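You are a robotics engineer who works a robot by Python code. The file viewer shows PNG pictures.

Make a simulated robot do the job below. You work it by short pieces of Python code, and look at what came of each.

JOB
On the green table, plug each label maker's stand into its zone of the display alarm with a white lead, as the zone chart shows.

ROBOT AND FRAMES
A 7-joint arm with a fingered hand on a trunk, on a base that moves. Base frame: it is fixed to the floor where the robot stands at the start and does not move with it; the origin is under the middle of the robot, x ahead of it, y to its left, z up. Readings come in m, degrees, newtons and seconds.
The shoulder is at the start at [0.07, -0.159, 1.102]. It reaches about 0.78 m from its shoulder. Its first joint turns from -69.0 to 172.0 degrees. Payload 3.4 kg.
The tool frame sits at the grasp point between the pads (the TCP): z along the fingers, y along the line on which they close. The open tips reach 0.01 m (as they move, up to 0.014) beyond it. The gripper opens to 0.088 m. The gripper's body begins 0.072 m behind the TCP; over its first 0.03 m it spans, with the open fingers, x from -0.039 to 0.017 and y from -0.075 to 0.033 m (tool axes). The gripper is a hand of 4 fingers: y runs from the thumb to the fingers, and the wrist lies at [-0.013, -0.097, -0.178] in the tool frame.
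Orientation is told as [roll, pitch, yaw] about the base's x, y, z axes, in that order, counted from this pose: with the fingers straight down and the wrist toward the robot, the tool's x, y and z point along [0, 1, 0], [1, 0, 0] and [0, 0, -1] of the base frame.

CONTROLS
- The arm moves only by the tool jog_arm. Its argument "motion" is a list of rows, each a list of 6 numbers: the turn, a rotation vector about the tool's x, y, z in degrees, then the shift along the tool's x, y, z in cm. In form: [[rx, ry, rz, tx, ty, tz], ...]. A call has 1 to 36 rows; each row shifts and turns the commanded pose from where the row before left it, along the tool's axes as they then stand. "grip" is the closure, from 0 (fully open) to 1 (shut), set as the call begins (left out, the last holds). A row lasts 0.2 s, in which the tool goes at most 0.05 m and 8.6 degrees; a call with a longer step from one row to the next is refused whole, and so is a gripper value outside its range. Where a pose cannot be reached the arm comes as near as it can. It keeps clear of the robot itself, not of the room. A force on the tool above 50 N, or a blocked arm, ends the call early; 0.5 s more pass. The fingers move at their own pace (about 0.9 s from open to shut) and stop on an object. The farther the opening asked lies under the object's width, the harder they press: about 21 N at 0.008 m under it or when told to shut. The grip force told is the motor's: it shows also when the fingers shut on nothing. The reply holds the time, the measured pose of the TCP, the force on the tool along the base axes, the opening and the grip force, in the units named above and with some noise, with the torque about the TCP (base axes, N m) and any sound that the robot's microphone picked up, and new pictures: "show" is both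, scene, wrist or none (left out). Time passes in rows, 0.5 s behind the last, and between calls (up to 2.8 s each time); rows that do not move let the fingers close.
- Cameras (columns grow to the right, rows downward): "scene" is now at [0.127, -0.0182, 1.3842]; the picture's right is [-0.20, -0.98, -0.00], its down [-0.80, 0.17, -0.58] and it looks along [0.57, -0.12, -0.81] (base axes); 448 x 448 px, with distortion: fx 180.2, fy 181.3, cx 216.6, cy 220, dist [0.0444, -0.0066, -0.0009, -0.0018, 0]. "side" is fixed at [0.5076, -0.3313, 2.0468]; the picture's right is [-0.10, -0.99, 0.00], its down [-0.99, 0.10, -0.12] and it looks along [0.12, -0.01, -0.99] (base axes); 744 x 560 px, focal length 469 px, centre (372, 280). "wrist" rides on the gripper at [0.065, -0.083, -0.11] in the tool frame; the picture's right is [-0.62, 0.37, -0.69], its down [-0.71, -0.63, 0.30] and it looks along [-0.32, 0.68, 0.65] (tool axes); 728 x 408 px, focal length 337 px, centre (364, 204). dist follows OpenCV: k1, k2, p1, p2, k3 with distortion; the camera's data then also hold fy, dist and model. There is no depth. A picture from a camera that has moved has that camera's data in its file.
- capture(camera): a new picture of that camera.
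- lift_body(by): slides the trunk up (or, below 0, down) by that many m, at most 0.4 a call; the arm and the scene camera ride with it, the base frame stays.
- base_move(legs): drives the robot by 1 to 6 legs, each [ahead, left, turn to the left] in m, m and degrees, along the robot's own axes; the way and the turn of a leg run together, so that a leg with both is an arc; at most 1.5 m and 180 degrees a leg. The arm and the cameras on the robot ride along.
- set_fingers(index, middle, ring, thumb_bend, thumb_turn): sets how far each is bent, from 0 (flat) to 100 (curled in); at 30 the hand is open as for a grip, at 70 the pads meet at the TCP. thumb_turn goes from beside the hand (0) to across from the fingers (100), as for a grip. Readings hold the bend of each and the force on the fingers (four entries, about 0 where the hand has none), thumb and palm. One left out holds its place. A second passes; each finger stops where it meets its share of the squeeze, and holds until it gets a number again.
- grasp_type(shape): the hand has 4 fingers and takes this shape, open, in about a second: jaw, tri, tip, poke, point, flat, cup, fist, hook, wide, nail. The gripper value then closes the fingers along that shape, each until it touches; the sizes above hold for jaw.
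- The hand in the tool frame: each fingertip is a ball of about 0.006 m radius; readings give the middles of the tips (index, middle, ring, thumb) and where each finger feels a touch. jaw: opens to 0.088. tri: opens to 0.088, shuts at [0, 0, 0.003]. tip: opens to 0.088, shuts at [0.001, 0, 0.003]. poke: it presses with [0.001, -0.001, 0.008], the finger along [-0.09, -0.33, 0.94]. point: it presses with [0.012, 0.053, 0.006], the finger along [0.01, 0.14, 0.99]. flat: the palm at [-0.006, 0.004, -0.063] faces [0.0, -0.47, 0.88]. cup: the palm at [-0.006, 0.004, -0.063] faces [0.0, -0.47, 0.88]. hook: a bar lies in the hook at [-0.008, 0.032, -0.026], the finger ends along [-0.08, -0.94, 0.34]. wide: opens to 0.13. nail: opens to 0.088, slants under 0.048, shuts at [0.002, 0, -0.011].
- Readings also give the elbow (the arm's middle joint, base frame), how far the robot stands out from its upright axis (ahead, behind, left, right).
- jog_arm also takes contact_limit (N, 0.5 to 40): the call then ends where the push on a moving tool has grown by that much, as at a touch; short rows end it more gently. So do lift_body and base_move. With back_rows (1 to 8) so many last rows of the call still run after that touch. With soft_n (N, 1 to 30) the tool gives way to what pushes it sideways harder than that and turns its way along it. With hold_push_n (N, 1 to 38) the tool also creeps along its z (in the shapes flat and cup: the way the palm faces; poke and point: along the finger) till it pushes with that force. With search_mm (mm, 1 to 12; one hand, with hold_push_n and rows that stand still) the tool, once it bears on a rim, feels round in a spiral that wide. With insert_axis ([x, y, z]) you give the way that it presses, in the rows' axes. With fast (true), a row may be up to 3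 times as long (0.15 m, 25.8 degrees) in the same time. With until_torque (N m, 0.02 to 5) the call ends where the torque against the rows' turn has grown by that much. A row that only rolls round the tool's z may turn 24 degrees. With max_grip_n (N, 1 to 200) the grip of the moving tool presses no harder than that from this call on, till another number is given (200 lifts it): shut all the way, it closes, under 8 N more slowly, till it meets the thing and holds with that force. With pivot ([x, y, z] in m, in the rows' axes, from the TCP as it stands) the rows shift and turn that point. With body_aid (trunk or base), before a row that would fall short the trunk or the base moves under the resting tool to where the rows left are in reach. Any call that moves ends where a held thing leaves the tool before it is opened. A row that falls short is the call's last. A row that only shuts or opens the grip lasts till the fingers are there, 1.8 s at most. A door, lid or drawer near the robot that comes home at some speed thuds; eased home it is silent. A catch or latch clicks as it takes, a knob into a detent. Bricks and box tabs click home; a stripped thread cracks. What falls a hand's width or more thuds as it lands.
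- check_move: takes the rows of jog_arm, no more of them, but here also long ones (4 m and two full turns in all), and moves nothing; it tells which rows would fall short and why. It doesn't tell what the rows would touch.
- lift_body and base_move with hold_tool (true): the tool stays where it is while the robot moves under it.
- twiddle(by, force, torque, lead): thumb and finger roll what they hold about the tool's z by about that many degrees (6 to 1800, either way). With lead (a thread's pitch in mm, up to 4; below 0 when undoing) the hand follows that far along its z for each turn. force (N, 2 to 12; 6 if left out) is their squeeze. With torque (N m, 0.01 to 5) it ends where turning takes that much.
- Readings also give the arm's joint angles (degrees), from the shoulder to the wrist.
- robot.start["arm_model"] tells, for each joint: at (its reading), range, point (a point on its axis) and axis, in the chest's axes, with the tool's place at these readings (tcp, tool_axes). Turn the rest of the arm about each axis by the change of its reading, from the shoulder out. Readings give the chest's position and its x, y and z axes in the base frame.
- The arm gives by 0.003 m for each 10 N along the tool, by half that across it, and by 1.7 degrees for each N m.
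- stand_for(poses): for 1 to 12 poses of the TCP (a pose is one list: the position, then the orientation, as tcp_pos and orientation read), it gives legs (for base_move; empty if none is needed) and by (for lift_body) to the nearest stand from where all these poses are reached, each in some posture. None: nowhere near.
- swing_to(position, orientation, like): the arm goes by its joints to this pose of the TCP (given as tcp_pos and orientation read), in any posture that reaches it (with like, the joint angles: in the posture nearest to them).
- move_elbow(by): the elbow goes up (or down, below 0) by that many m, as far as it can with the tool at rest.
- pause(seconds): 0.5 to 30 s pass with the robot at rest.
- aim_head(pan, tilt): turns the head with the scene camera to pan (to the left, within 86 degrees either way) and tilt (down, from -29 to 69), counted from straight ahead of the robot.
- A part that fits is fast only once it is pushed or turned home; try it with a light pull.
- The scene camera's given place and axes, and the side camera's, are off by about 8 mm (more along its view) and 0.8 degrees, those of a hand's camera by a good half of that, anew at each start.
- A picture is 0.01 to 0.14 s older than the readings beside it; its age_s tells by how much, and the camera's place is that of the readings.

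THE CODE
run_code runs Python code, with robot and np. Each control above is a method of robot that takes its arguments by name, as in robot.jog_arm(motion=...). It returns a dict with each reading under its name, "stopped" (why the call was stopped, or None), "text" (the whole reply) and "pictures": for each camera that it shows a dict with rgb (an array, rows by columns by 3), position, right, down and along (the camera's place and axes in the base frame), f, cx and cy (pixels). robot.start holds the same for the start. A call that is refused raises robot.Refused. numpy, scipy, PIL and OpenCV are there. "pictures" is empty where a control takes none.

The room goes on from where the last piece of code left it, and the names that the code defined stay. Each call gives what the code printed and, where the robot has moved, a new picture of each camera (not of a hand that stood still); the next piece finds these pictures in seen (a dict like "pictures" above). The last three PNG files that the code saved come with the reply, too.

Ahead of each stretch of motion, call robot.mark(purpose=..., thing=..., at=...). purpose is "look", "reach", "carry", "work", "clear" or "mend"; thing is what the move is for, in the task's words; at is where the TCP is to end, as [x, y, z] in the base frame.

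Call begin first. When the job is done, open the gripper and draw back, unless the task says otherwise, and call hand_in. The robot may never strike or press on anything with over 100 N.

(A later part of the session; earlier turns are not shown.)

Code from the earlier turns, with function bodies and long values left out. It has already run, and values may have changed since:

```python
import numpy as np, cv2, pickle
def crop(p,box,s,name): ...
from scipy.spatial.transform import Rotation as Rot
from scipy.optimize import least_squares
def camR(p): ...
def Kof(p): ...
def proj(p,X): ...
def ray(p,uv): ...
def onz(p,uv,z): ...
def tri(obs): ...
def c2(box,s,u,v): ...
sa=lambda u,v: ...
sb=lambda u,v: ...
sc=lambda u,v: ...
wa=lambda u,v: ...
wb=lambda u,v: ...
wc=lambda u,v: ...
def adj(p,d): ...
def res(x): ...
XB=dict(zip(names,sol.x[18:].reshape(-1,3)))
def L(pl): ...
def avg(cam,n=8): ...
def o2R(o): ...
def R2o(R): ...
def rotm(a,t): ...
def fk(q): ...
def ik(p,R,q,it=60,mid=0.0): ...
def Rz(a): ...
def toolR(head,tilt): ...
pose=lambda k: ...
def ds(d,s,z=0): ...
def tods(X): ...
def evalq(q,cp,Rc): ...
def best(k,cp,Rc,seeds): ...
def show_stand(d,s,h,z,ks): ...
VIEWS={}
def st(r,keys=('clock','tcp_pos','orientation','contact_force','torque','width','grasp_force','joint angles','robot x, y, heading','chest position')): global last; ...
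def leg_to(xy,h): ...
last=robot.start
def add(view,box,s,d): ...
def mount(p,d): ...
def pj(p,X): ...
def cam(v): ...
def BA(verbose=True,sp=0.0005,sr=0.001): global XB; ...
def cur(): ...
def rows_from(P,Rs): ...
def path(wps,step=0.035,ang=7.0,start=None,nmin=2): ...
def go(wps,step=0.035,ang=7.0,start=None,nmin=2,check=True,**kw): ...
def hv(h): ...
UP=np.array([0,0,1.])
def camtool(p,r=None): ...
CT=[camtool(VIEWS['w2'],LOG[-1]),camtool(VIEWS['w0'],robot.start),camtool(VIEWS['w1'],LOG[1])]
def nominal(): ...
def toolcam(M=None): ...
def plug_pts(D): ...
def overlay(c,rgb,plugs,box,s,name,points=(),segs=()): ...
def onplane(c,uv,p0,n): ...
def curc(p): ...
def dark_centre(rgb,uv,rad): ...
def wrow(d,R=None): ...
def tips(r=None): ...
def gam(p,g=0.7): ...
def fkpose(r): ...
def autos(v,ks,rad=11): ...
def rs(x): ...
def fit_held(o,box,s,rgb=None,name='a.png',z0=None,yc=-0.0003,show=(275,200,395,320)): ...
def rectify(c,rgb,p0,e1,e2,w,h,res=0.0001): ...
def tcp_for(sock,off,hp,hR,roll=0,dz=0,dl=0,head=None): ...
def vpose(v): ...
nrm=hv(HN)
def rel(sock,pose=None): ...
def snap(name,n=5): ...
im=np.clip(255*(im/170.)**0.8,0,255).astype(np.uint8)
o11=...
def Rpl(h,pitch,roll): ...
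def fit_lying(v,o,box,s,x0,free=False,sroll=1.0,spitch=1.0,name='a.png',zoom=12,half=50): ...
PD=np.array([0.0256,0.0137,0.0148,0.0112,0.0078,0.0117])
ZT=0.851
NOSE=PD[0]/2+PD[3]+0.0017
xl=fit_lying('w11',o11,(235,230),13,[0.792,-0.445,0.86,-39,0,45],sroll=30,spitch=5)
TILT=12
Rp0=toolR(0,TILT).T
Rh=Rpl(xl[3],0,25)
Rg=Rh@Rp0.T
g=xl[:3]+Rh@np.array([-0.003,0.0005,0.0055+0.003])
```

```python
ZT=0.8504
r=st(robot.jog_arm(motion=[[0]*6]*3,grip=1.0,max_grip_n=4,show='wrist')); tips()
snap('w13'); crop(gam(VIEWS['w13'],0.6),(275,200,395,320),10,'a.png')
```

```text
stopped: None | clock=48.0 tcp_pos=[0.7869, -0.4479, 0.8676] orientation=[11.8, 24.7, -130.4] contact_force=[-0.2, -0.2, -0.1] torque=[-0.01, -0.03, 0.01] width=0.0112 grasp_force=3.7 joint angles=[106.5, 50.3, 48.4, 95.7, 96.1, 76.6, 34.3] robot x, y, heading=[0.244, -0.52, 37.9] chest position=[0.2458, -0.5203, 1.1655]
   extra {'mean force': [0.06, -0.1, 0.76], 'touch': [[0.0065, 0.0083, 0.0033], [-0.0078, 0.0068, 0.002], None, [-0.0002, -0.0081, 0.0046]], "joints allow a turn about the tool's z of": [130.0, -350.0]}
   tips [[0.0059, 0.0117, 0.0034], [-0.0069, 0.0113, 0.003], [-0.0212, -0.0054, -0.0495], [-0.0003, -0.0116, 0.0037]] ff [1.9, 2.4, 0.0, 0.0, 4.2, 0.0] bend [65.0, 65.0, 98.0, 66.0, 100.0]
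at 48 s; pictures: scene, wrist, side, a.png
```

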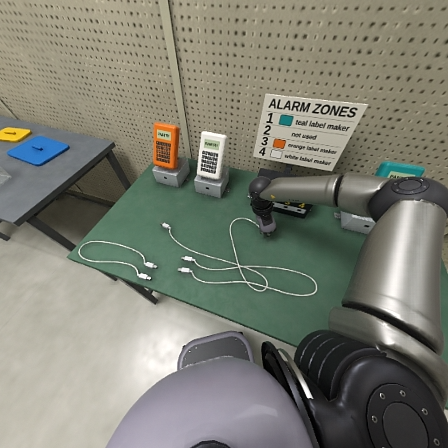

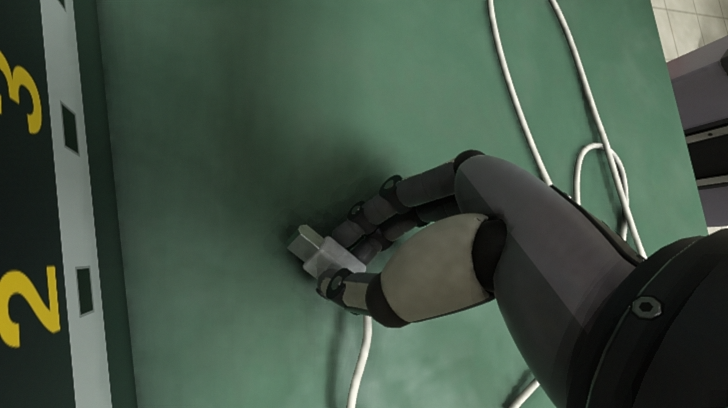

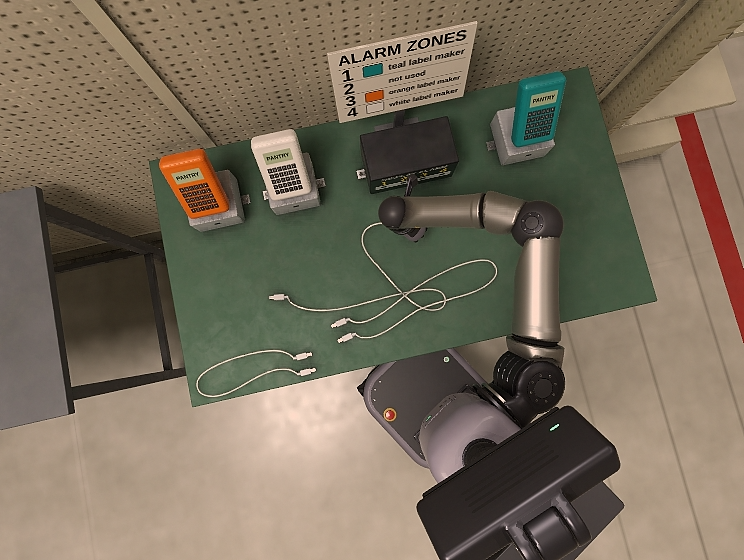

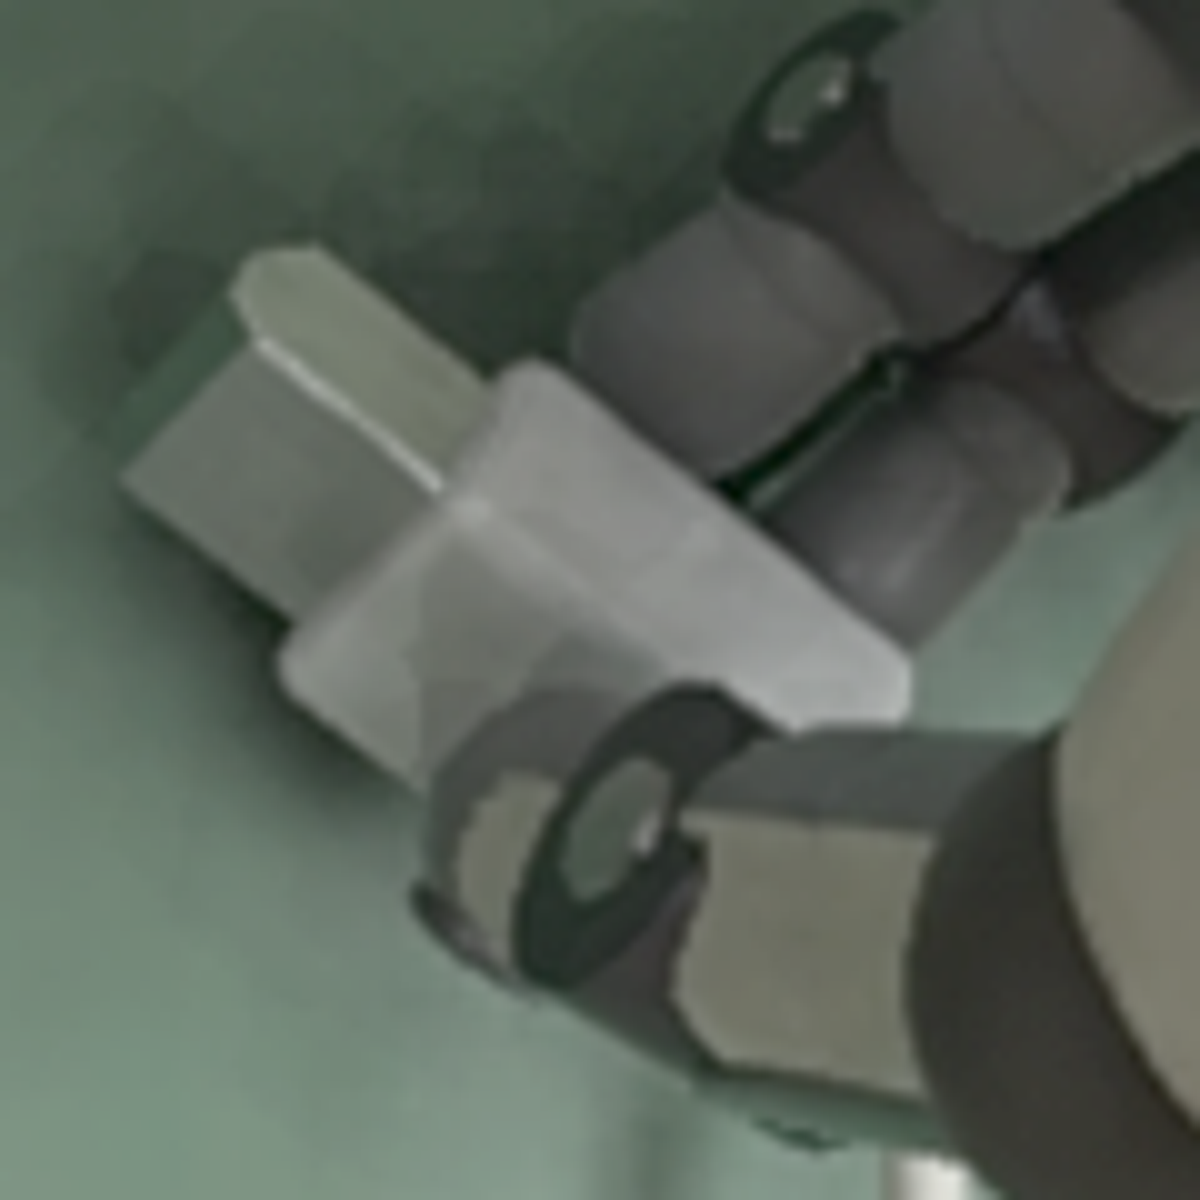

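```python
def fit_held(o,box,s,rgb=None,name='a.png',yc=None,sr=(3,3,3),show=(275,200,395,320),syc=0.0005):
    tc=toolcam(); P=plug_pts(PD)
    if yc is None:
        t=np.array(last['fingertips']); yc=((t[0,1]+t[1,1])/2+t[3,1])/2+0.0002
    def rs(x):
        R=Rp0@Rot.from_rotvec(x[3:]).as_matrix(); r=[]
        for k,uv in o.items(): r+=list((pj(tc,x[:3]+R@P[k])[0]-c2(box,s,*uv))/(0.35 if k[0] in 'Nn' else 0.6))
        pc=x[:3]-R[:,0]*(x[:3]@R[:,0])
        r+=[(pc[1]-yc)/syc]+list(x[3:]/np.radians(sr))
        return r
    so=least_squares(rs,np.zeros(6),x_scale=[.001]*3+[.02]*3); x=so.x; R=Rp0@Rot.from_rotvec(x[3:]).as_matrix()
    print('held: centre',(1000*x[:3]).round(1),'nose',(1000*(x[:3]+R[:,0]*NOSE)).round(1),'roll,pitch(down+),yaw',np.degrees(x[3:]).round(1),'res',np.round(so.fun,1))
    if rgb is not None: overlay(tc,rgb,[(x[:3],R)],show,10,name)
    return x[:3],R
o13={'Nlt':(254,340),'Nlu':(120,478),'Nrt':(320,246),'nlt':(445,492),'frt':(526,345),'flu':(268,672),'flt':(455,500),'brt':(918,660)}
hp,hR=fit_held(o13,(275,200),10,gam(VIEWS['w13'],0.6),'a.png',sr=(15,5,5),syc=0.001)
p0,R0=vpose('w13'); pc=p0+R0@hp; print('plug centre above table',pc[2]-ZT,Rot.from_matrix(R0@hR).as_euler('ZYX',degrees=True))
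hd=Rot.from_matrix(R0@hR).as_euler('ZYX',degrees=True)[0]
Ru=toolR(xl[3],TILT); l=hv(xl[3]+90)
# pivot about the plug's lower right edge: its centre goes about 7 mm to the left
edge=pc+R0@hR@np.array([0,-0.007,-0.008]); pu=edge+0.007*l+hv(xl[3])*((p0-edge)@hv(xl[3])); pu[2]=ZT+0.0108; print(p0,pu)
r=go([(pu,Ru)],step=0.0015,ang=4,start=(p0,R0),contact_limit=12,show='wrist'); tips()
snap('w14'); crop(gam(VIEWS['w14'],0.6),(275,200,395,320),10,'b.png'); print(vpose('w14')[0])
```

```text
held: centre [ 0.7 -1.   8.3] nose [25.8 -1.  13.5] roll,pitch(down+),yaw [17.2 -0.3  0.2] res [ 1.2 -0.3  0.7 -0.4 -1.3  0.8  0.2 -0.9  0.7 -0.4 -0.3  0.5 -1.5  1.5 -0.2 -0.3 -1.1  1.1 -0.1  0. ]
plug centre above table 0.00841261750109612 [-40.2238  -0.2509  41.8743]
[ 0.7885 -0.4476  0.8656] [ 0.7958 -0.4389  0.8612]
stopped: None | clock=50.7 tcp_pos=[0.7951, -0.4378, 0.8633] orientation=[12.1, 0.1, -130.3] contact_force=[-0.6, -1.2, 1.7] torque=[-0.02, 0.0, -0.02] width=0.0115 grasp_force=4.2 joint angles=[95.5, 30.6, 49.8, 63.1, 111.5, 98.5, 16.8] robot x, y, heading=[0.244, -0.52, 37.9] chest position=[0.2456, -0.52, 1.1656]
   extra {'touch': [[0.0074, 0.0065, 0.0031], [-0.007, 0.0079, 0.0028], None, [-0.0003, -0.0068, 0.0031]], "joints allow a turn about the tool's z of": [140.0, -360.0]}
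   rows 11 err mm [-0.7  1.1  2.1] deg [ 0.01 -0.14 -0.2 ]
   tips [[0.0059, 0.0117, 0.0034], [-0.0069, 0.0113, 0.003], [-0.0212, -0.0059, -0.0518], [0.0016, -0.0123, 0.0017]] ff [1.9, 2.7, 0.0, 0.0, 4.4, 0.0] bend [65.0, 66.0, 100.0, 65.0, 100.0]
[ 0.7949 -0.4373  0.8631]
at 51 s; pictures: scene, wrist, side, a.png, b.png
```

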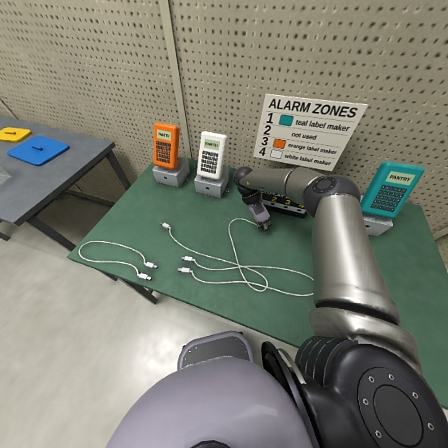

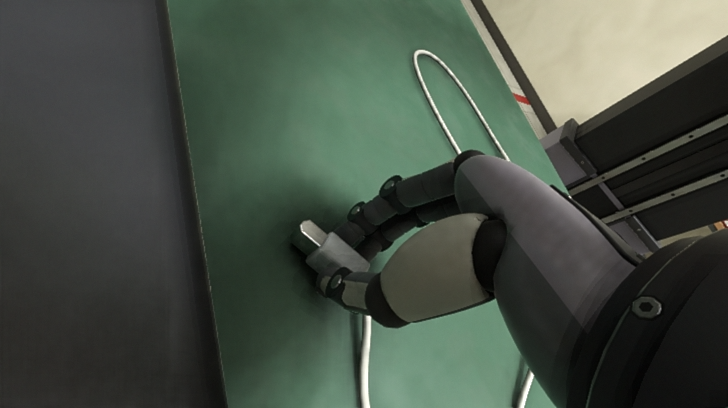

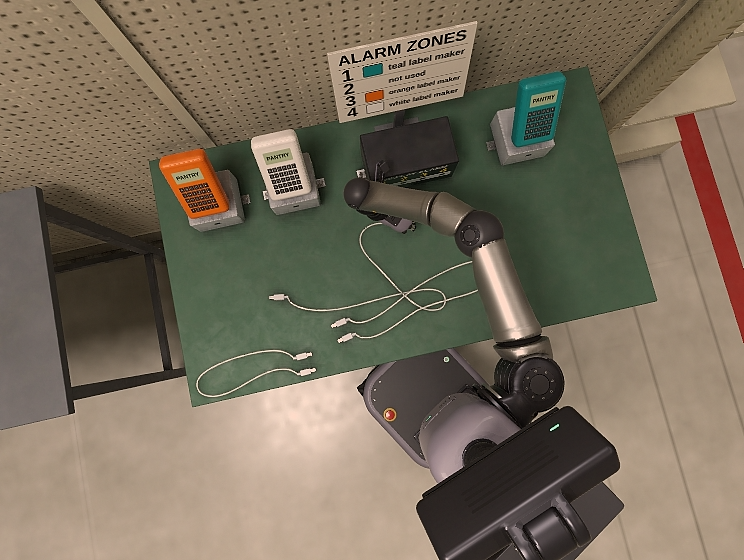

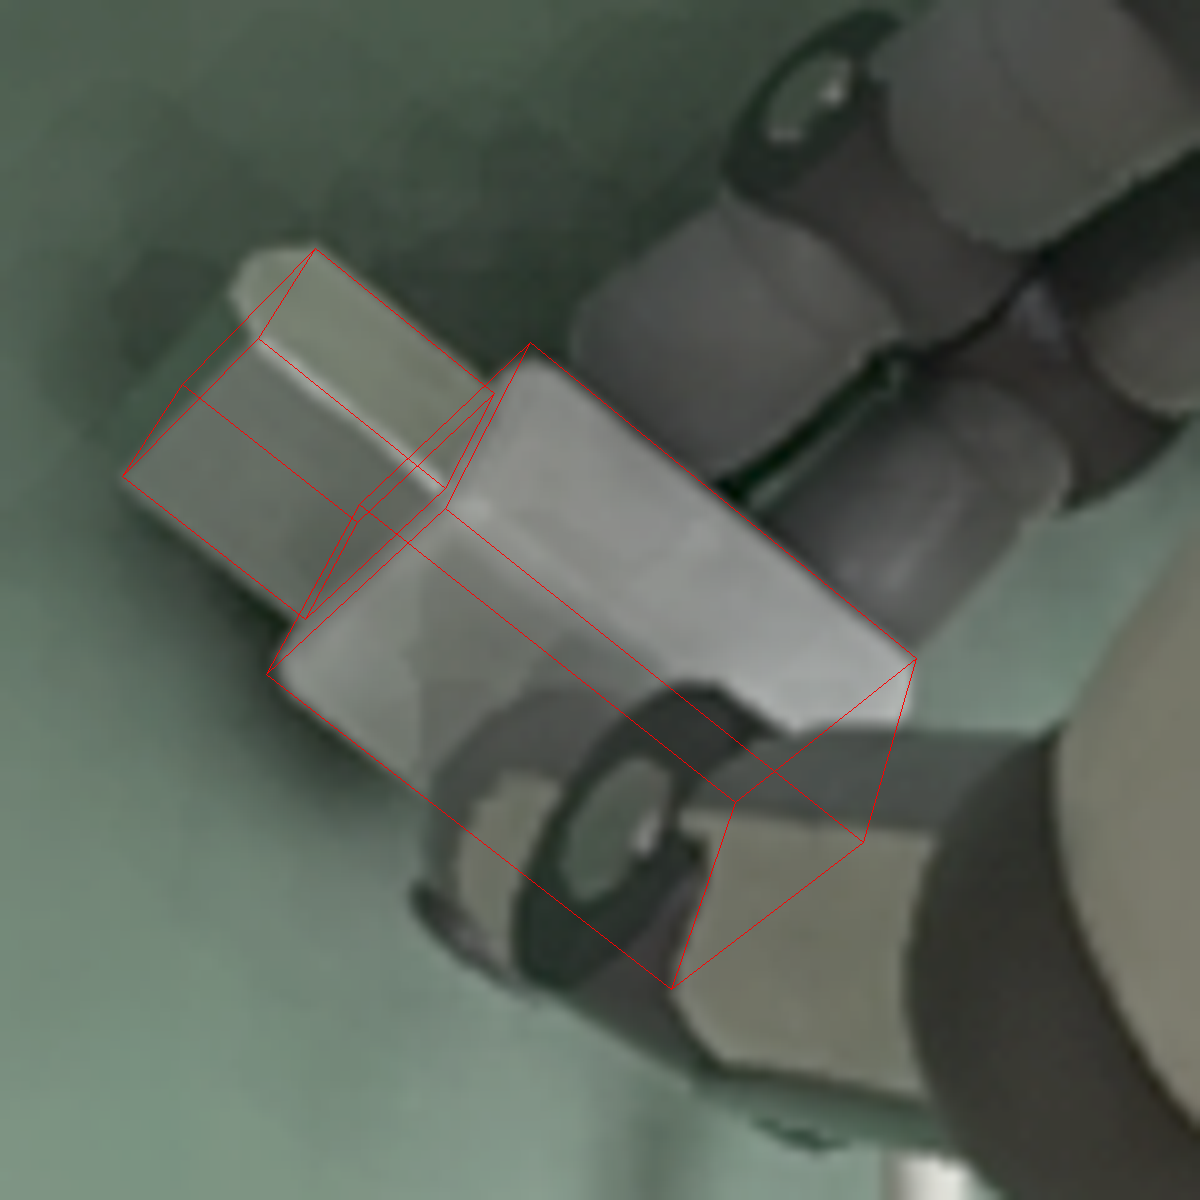

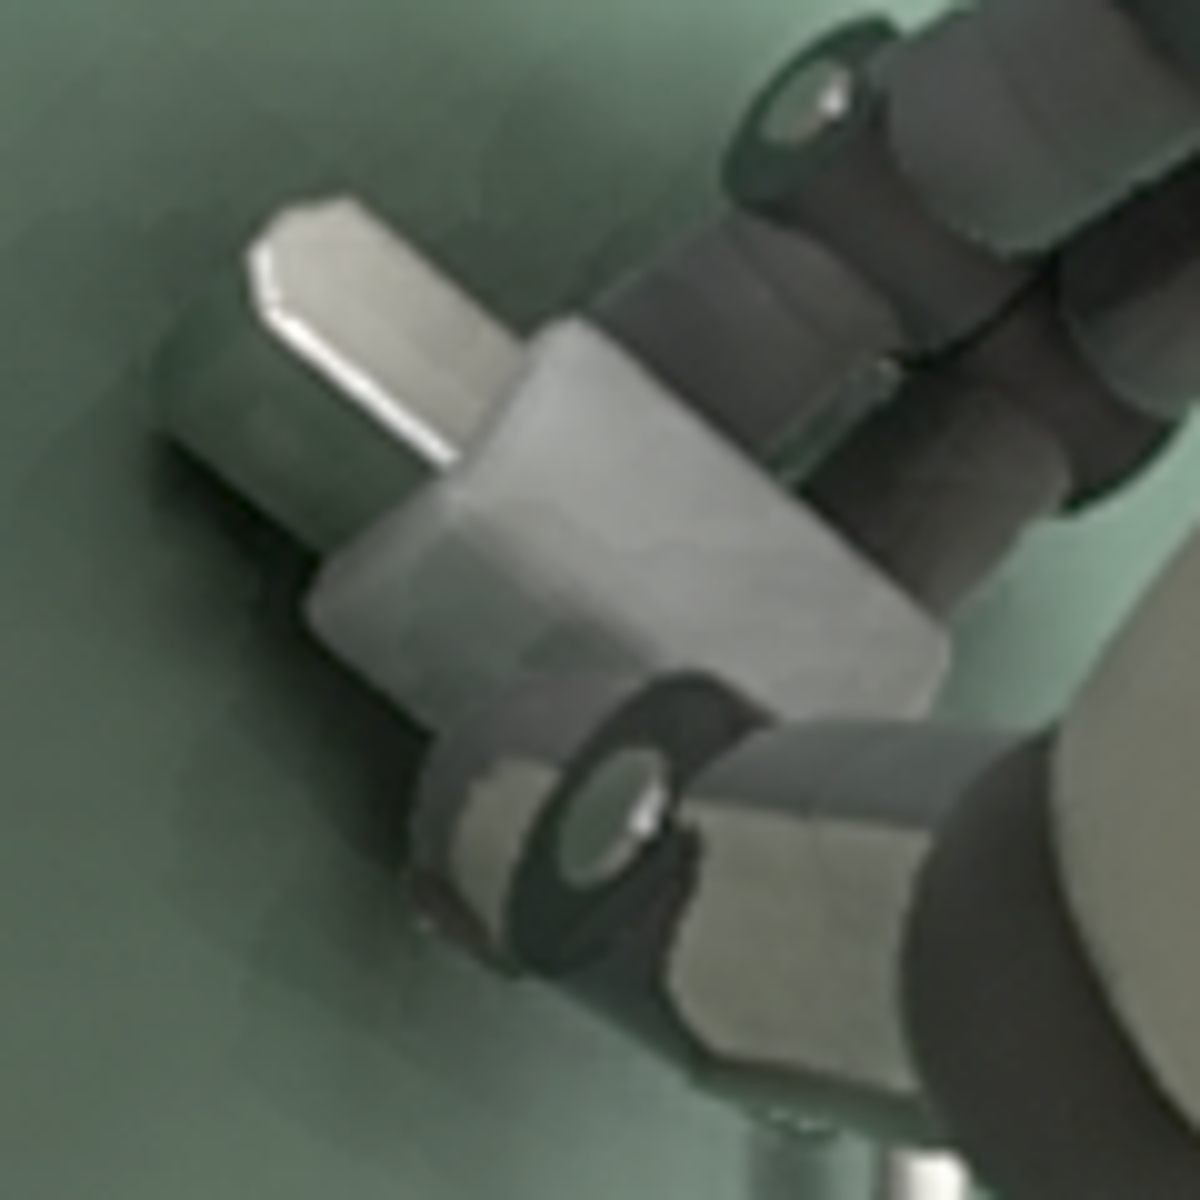

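```python
r=st(robot.jog_arm(motion=[wrow([0,0,-0.0008])]*2+[[0]*6]))
r=st(robot.jog_arm(motion=[[0]*6]*2,grip=1.0,max_grip_n=200,show='wrist')); tips()
snap('w15'); crop(gam(VIEWS['w15'],0.6),(275,200,395,320),10,'b.png'); print(vpose('w15')[0])
```

```text
stopped: None | clock=51.5 tcp_pos=[0.793, -0.4378, 0.8628] orientation=[12.2, 0.0, -130.1] contact_force=[0.3, 0.3, 3.0] torque=[0.0, 0.03, -0.02] width=0.0115 grasp_force=3.8 joint angles=[95.4, 30.5, 49.8, 62.9, 111.5, 98.4, 16.6] robot x, y, heading=[0.244, -0.52, 37.9] chest position=[0.2455, -0.5199, 1.1656]
   extra {'touch': [[0.0071, 0.0069, 0.0028], [-0.0079, 0.0061, 0.0027], None, [-0.0002, -0.0068, 0.0037]], "joints allow a turn about the tool's z of": [140.0, -360.0]}
stopped: None | clock=52.2 tcp_pos=[0.7933, -0.4377, 0.8624] orientation=[12.2, 0.0, -130.1] contact_force=[1.1, 1.0, 3.8] torque=[-0.01, 0.01, 0.02] width=0.0096 grasp_force=21.2 joint angles=[95.3, 30.5, 49.8, 62.8, 111.4, 98.4, 16.6] robot x, y, heading=[0.244, -0.52, 37.9] chest position=[0.2456, -0.5198, 1.1656]
   extra {'mean force': [0.25, 1.03, 3.59], 'touch': [[0.0069, 0.0069, 0.0033], [-0.0067, 0.0074, 0.0016], None, [0.0, -0.007, 0.0025]], "joints allow a turn about the tool's z of": [140.0, -360.0]}
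   tips [[0.0063, 0.0117, 0.0027], [-0.0067, 0.0101, 0.0012], [-0.0216, -0.0041, -0.0544], [0.001, -0.0093, 0.0021]] ff [9.2, 11.2, 0.0, 0.0, 21.5, 0.0] bend [67.0, 67.0, 100.0, 66.0, 100.0]
[ 0.7942 -0.4382  0.8625]
at 52 s; pictures: scene, wrist, side, b.png
```

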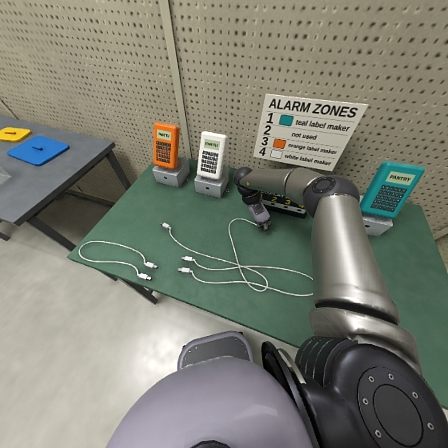

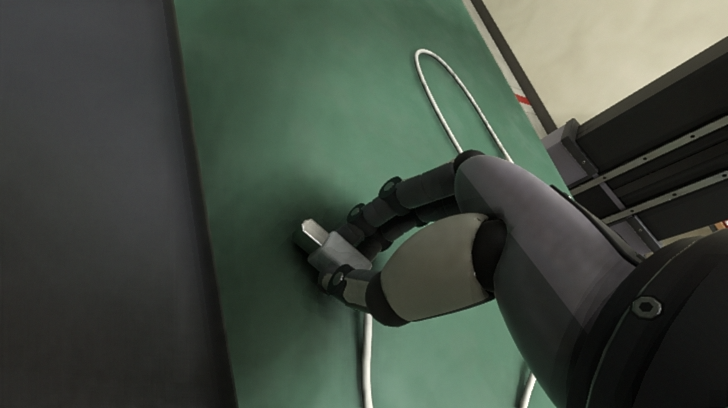

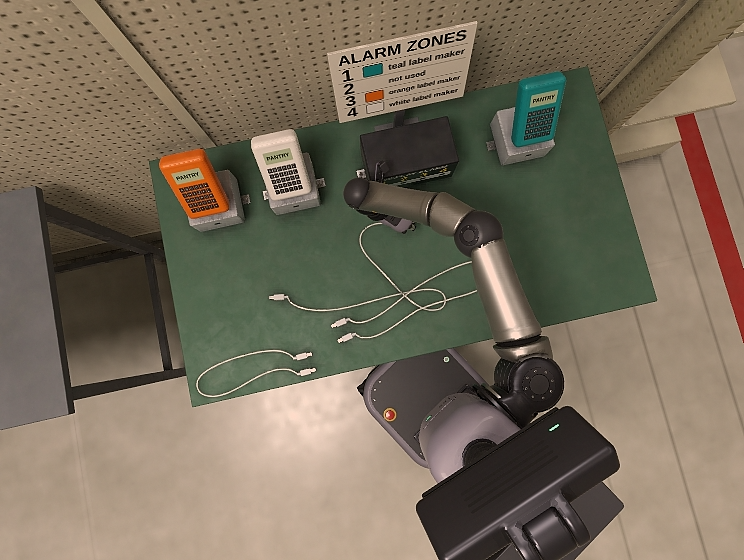

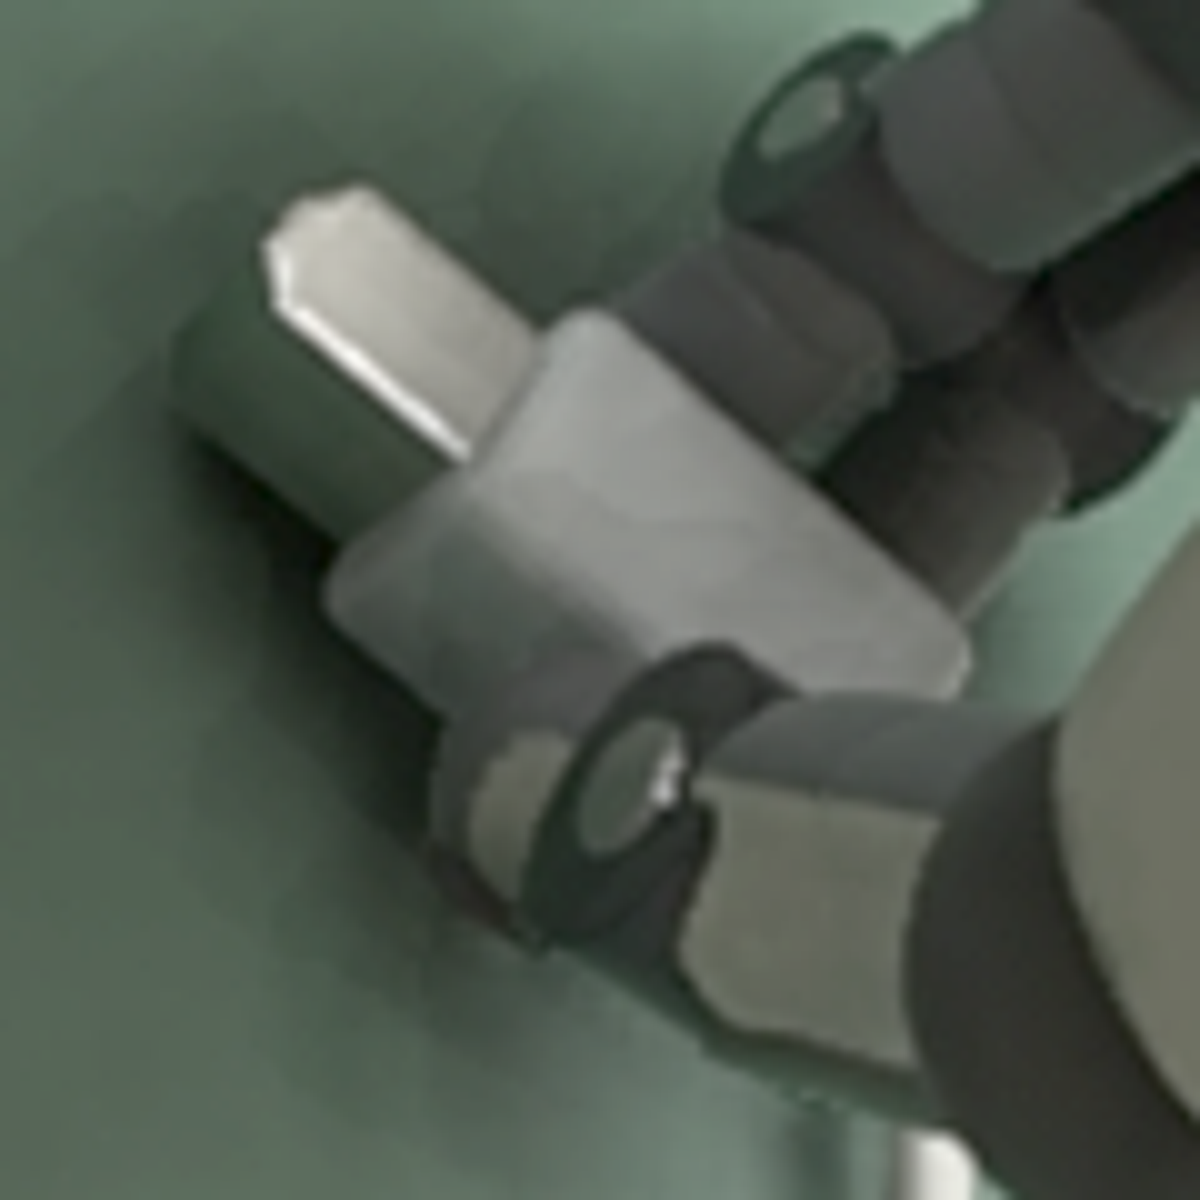

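```python
o15={'Nlt':(280,308),'Nlu':(176,402),'Nrt':(364,184),'nlt':(468,464),'frt':(588,296),'flu':(313,598),'flt':(455,492),'brt':(980,650)}
hp,hR=fit_held(o15,(275,200),10,gam(VIEWS['w15'],0.6),'a.png',sr=(4,3,3),syc=0.0007)
p0,R0=vpose('w15'); print('centre above table',(p0+R0@hp)[2]-ZT)
tc=toolcam(); print('cam',tc['position'])
for nm_,uv,x in (('DIP cap',(354,211),0.0135),('PIP cap',(388,188),0.016),('MCP',(470,168),0.012)):
    print(nm_,onplane(tc,np.array([uv],float),np.array([x,0,0]),np.array([1.,0,0])))
pf,Rf=tcp_for(XB['z1'],-0.013,hp,hR,roll=90); print(pf,Rf,'cam rel',tods(pf+Rf@tc['position'])-tods(XB['z1']),'wrist rel',tods(pf+Rf@[-0.013,-0.097,-0.178])-tods(XB['z1']))
p1,R1=tcp_for(XB['z1'],0.06,hp,hR,roll=90,dz=0.012)
wp=[(p0+0.025*UP-0.005*nrm,R0),((p0+p1)/2*[1,1,0]+[0,0,0.915]-0.02*nrm,Rpl(-12,0,40)@hR.T),(p1,R1)]
rows=path(wp,step=0.02,ang=7,start=(p0,R0)); print(len(rows),robot.check_move(motion=rows)['text'])
rows2=path([(pf,Rf)],start=(p1,R1)); print(robot.check_move(motion=rows+rows2)['text'])
```

```text
held: centre [1.9 0.1 4.3] nose [27.   1.   9.6] roll,pitch(down+),yaw [ 0.3 -0.1 -2.1] res [ 0.2 -1.2 -0.1 -1.1  1.   2.9 -0.4 -0.3  0.4 -0.1 -0.9  0.7 -0.7  0.7  0.1 -2.3 -1.5  0.1 -0.  -0.7]
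centre above table 0.008279820556439721
cam [ 0.0686 -0.0888 -0.1189]
DIP cap [[ 0.0135  0.0212 -0.0047]]
PIP cap [[ 0.016   0.0246 -0.028 ]]
MCP [[ 0.012   0.0203 -0.0681]]
[ 0.8585 -0.4007  0.8948] [[ 0.9956  0.0369  0.0866]
 [-0.0867 -0.0003  0.9962]
 [ 0.0368 -0.9993  0.0029]] cam rel [ 0.0238 -0.134   0.091 ] wrist rel [-0.0685 -0.1748  0.0959]
18 every row is in reach
fingertips at the last pose, as now bent (base frame): [[0.793, -0.407, 0.894], [0.78, -0.407, 0.895], [0.761, -0.461, 0.908], [0.787, -0.407, 0.915]]
every row is in reach
fingertips at the last pose, as now bent (base frame): [[0.866, -0.398, 0.882], [0.852, -0.398, 0.883], [0.833, -0.452, 0.896], [0.86, -0.399, 0.903]]
at 52 s; pictures: scene, wrist, side, a.png
```

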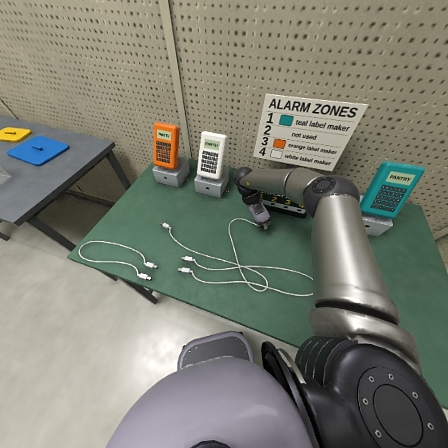

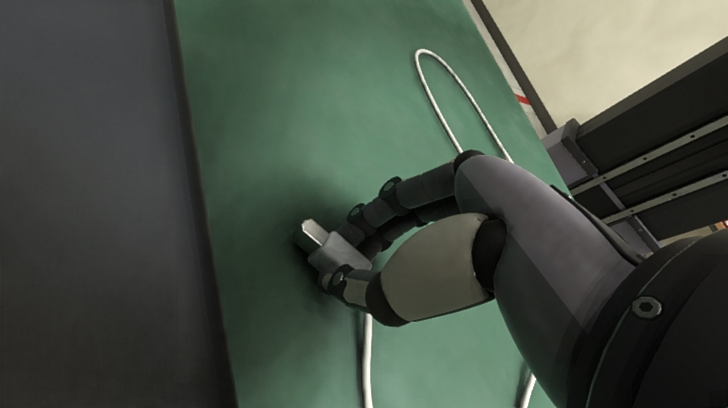

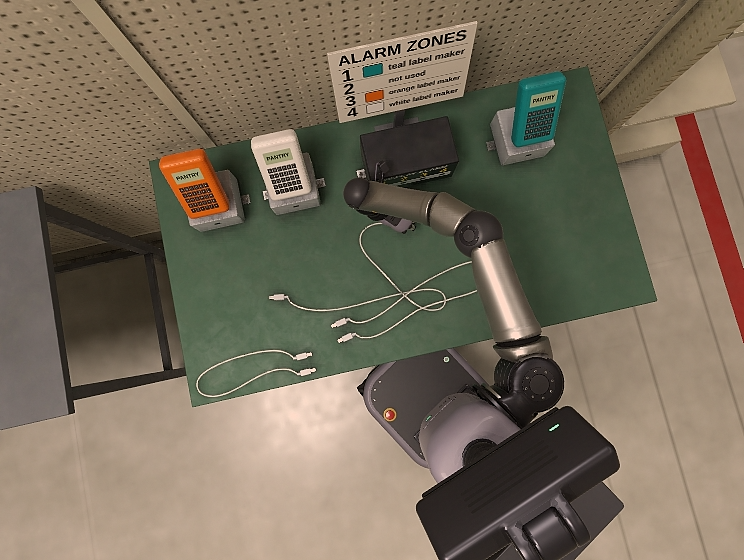

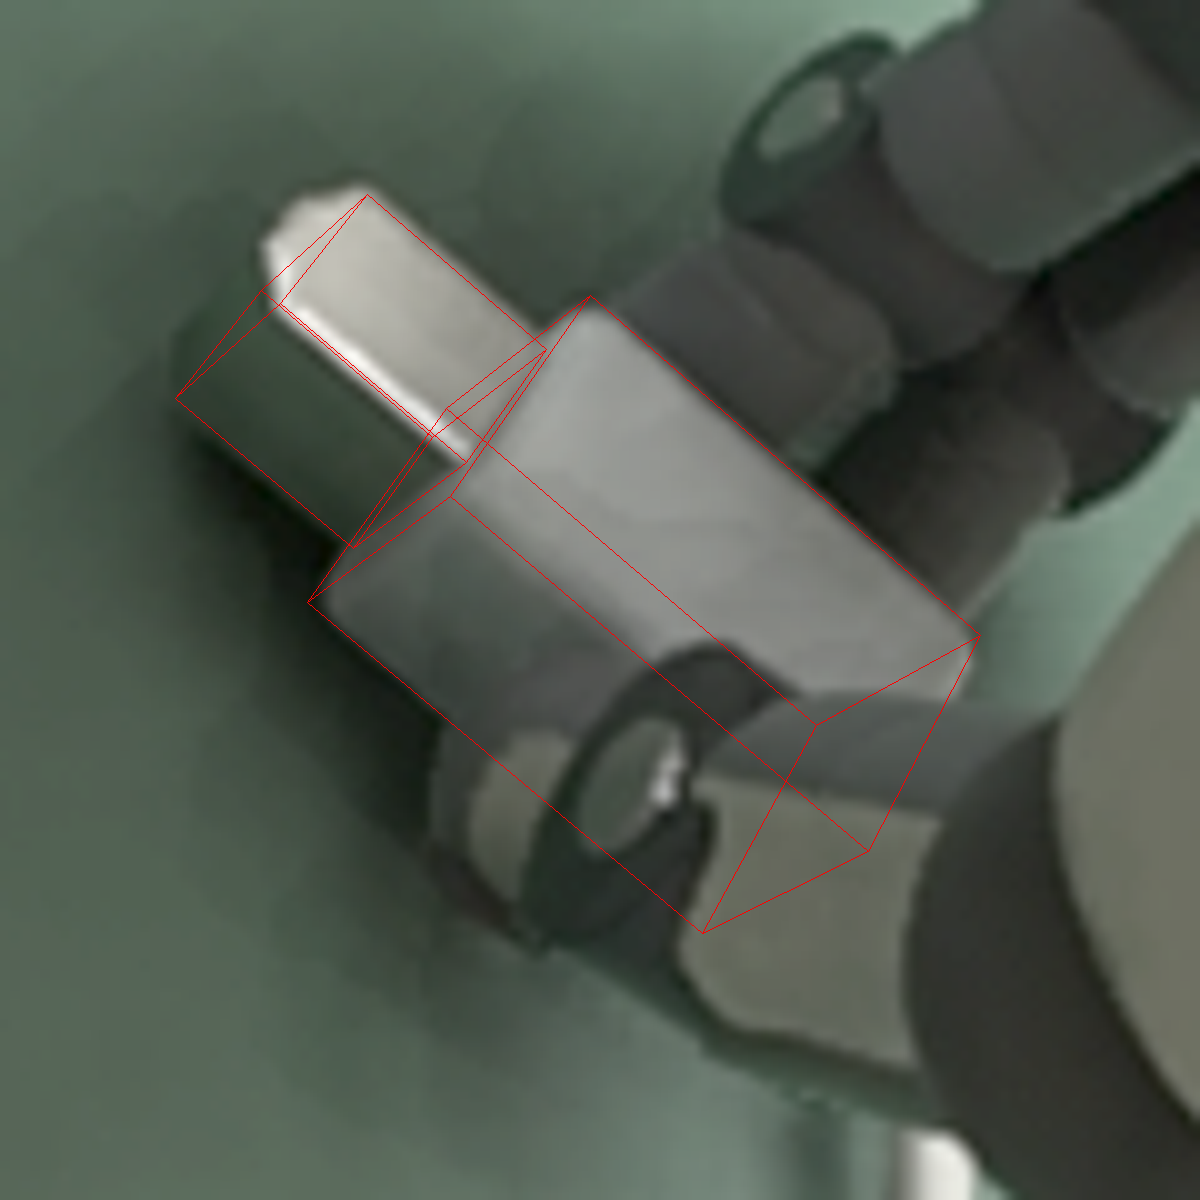

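```python
robot.mark(purpose='carry',thing='white lead plug to zone 1 of the display alarm',at=pf.tolist())
r=go(wp,step=0.02,ang=7,start=(p0,R0),show='wrist'); tips()
snap('w16'); crop(gam(VIEWS['w16'],0.6),(275,200,395,320),10,'a.png')
overlay(cam('w16'),gam(VIEWS['w16']),[],(0,0,400,300),3.5,'b.png',points=[XB[k] for k in ['z1','z2','z3','z4','Abl','Atl','Abr','sockW']])
```

```text
stopped: None | clock=56.4 tcp_pos=[0.7865, -0.4082, 0.9059] orientation=[106.0, 87.6, 11.0] contact_force=[-0.2, -0.6, -1.7] torque=[0.0, 0.0, -0.01] width=0.0074 grasp_force=20.7 joint angles=[94.1, 83.8, 53.9, 104.9, 149.0, 19.4, -83.1] robot x, y, heading=[0.244, -0.52, 37.9] chest position=[0.2459, -0.522, 1.1676]
   extra {'touch': [[0.0079, 0.0059, 0.0027], [-0.0049, 0.007, 0.0036], None, [-0.0003, -0.0078, 0.0026]], "joints allow a turn about the tool's z of": [120.0, -200.0]}
   rows 18 err mm [ 0.4  1.4 -0.9] deg [ 0.48 -0.24 -0.02]
   tips [[0.0076, 0.0092, 0.0033], [-0.0056, 0.0097, 0.0027], [-0.0209, -0.004, -0.0551], [-0.0005, -0.0112, 0.0038]] ff [8.0, 11.4, 0.0, 0.1, 19.4, 0.0] bend [67.0, 66.0, 100.0, 66.0, 100.0]
at 56 s; pictures: scene, wrist, side, a.png, b.png
```

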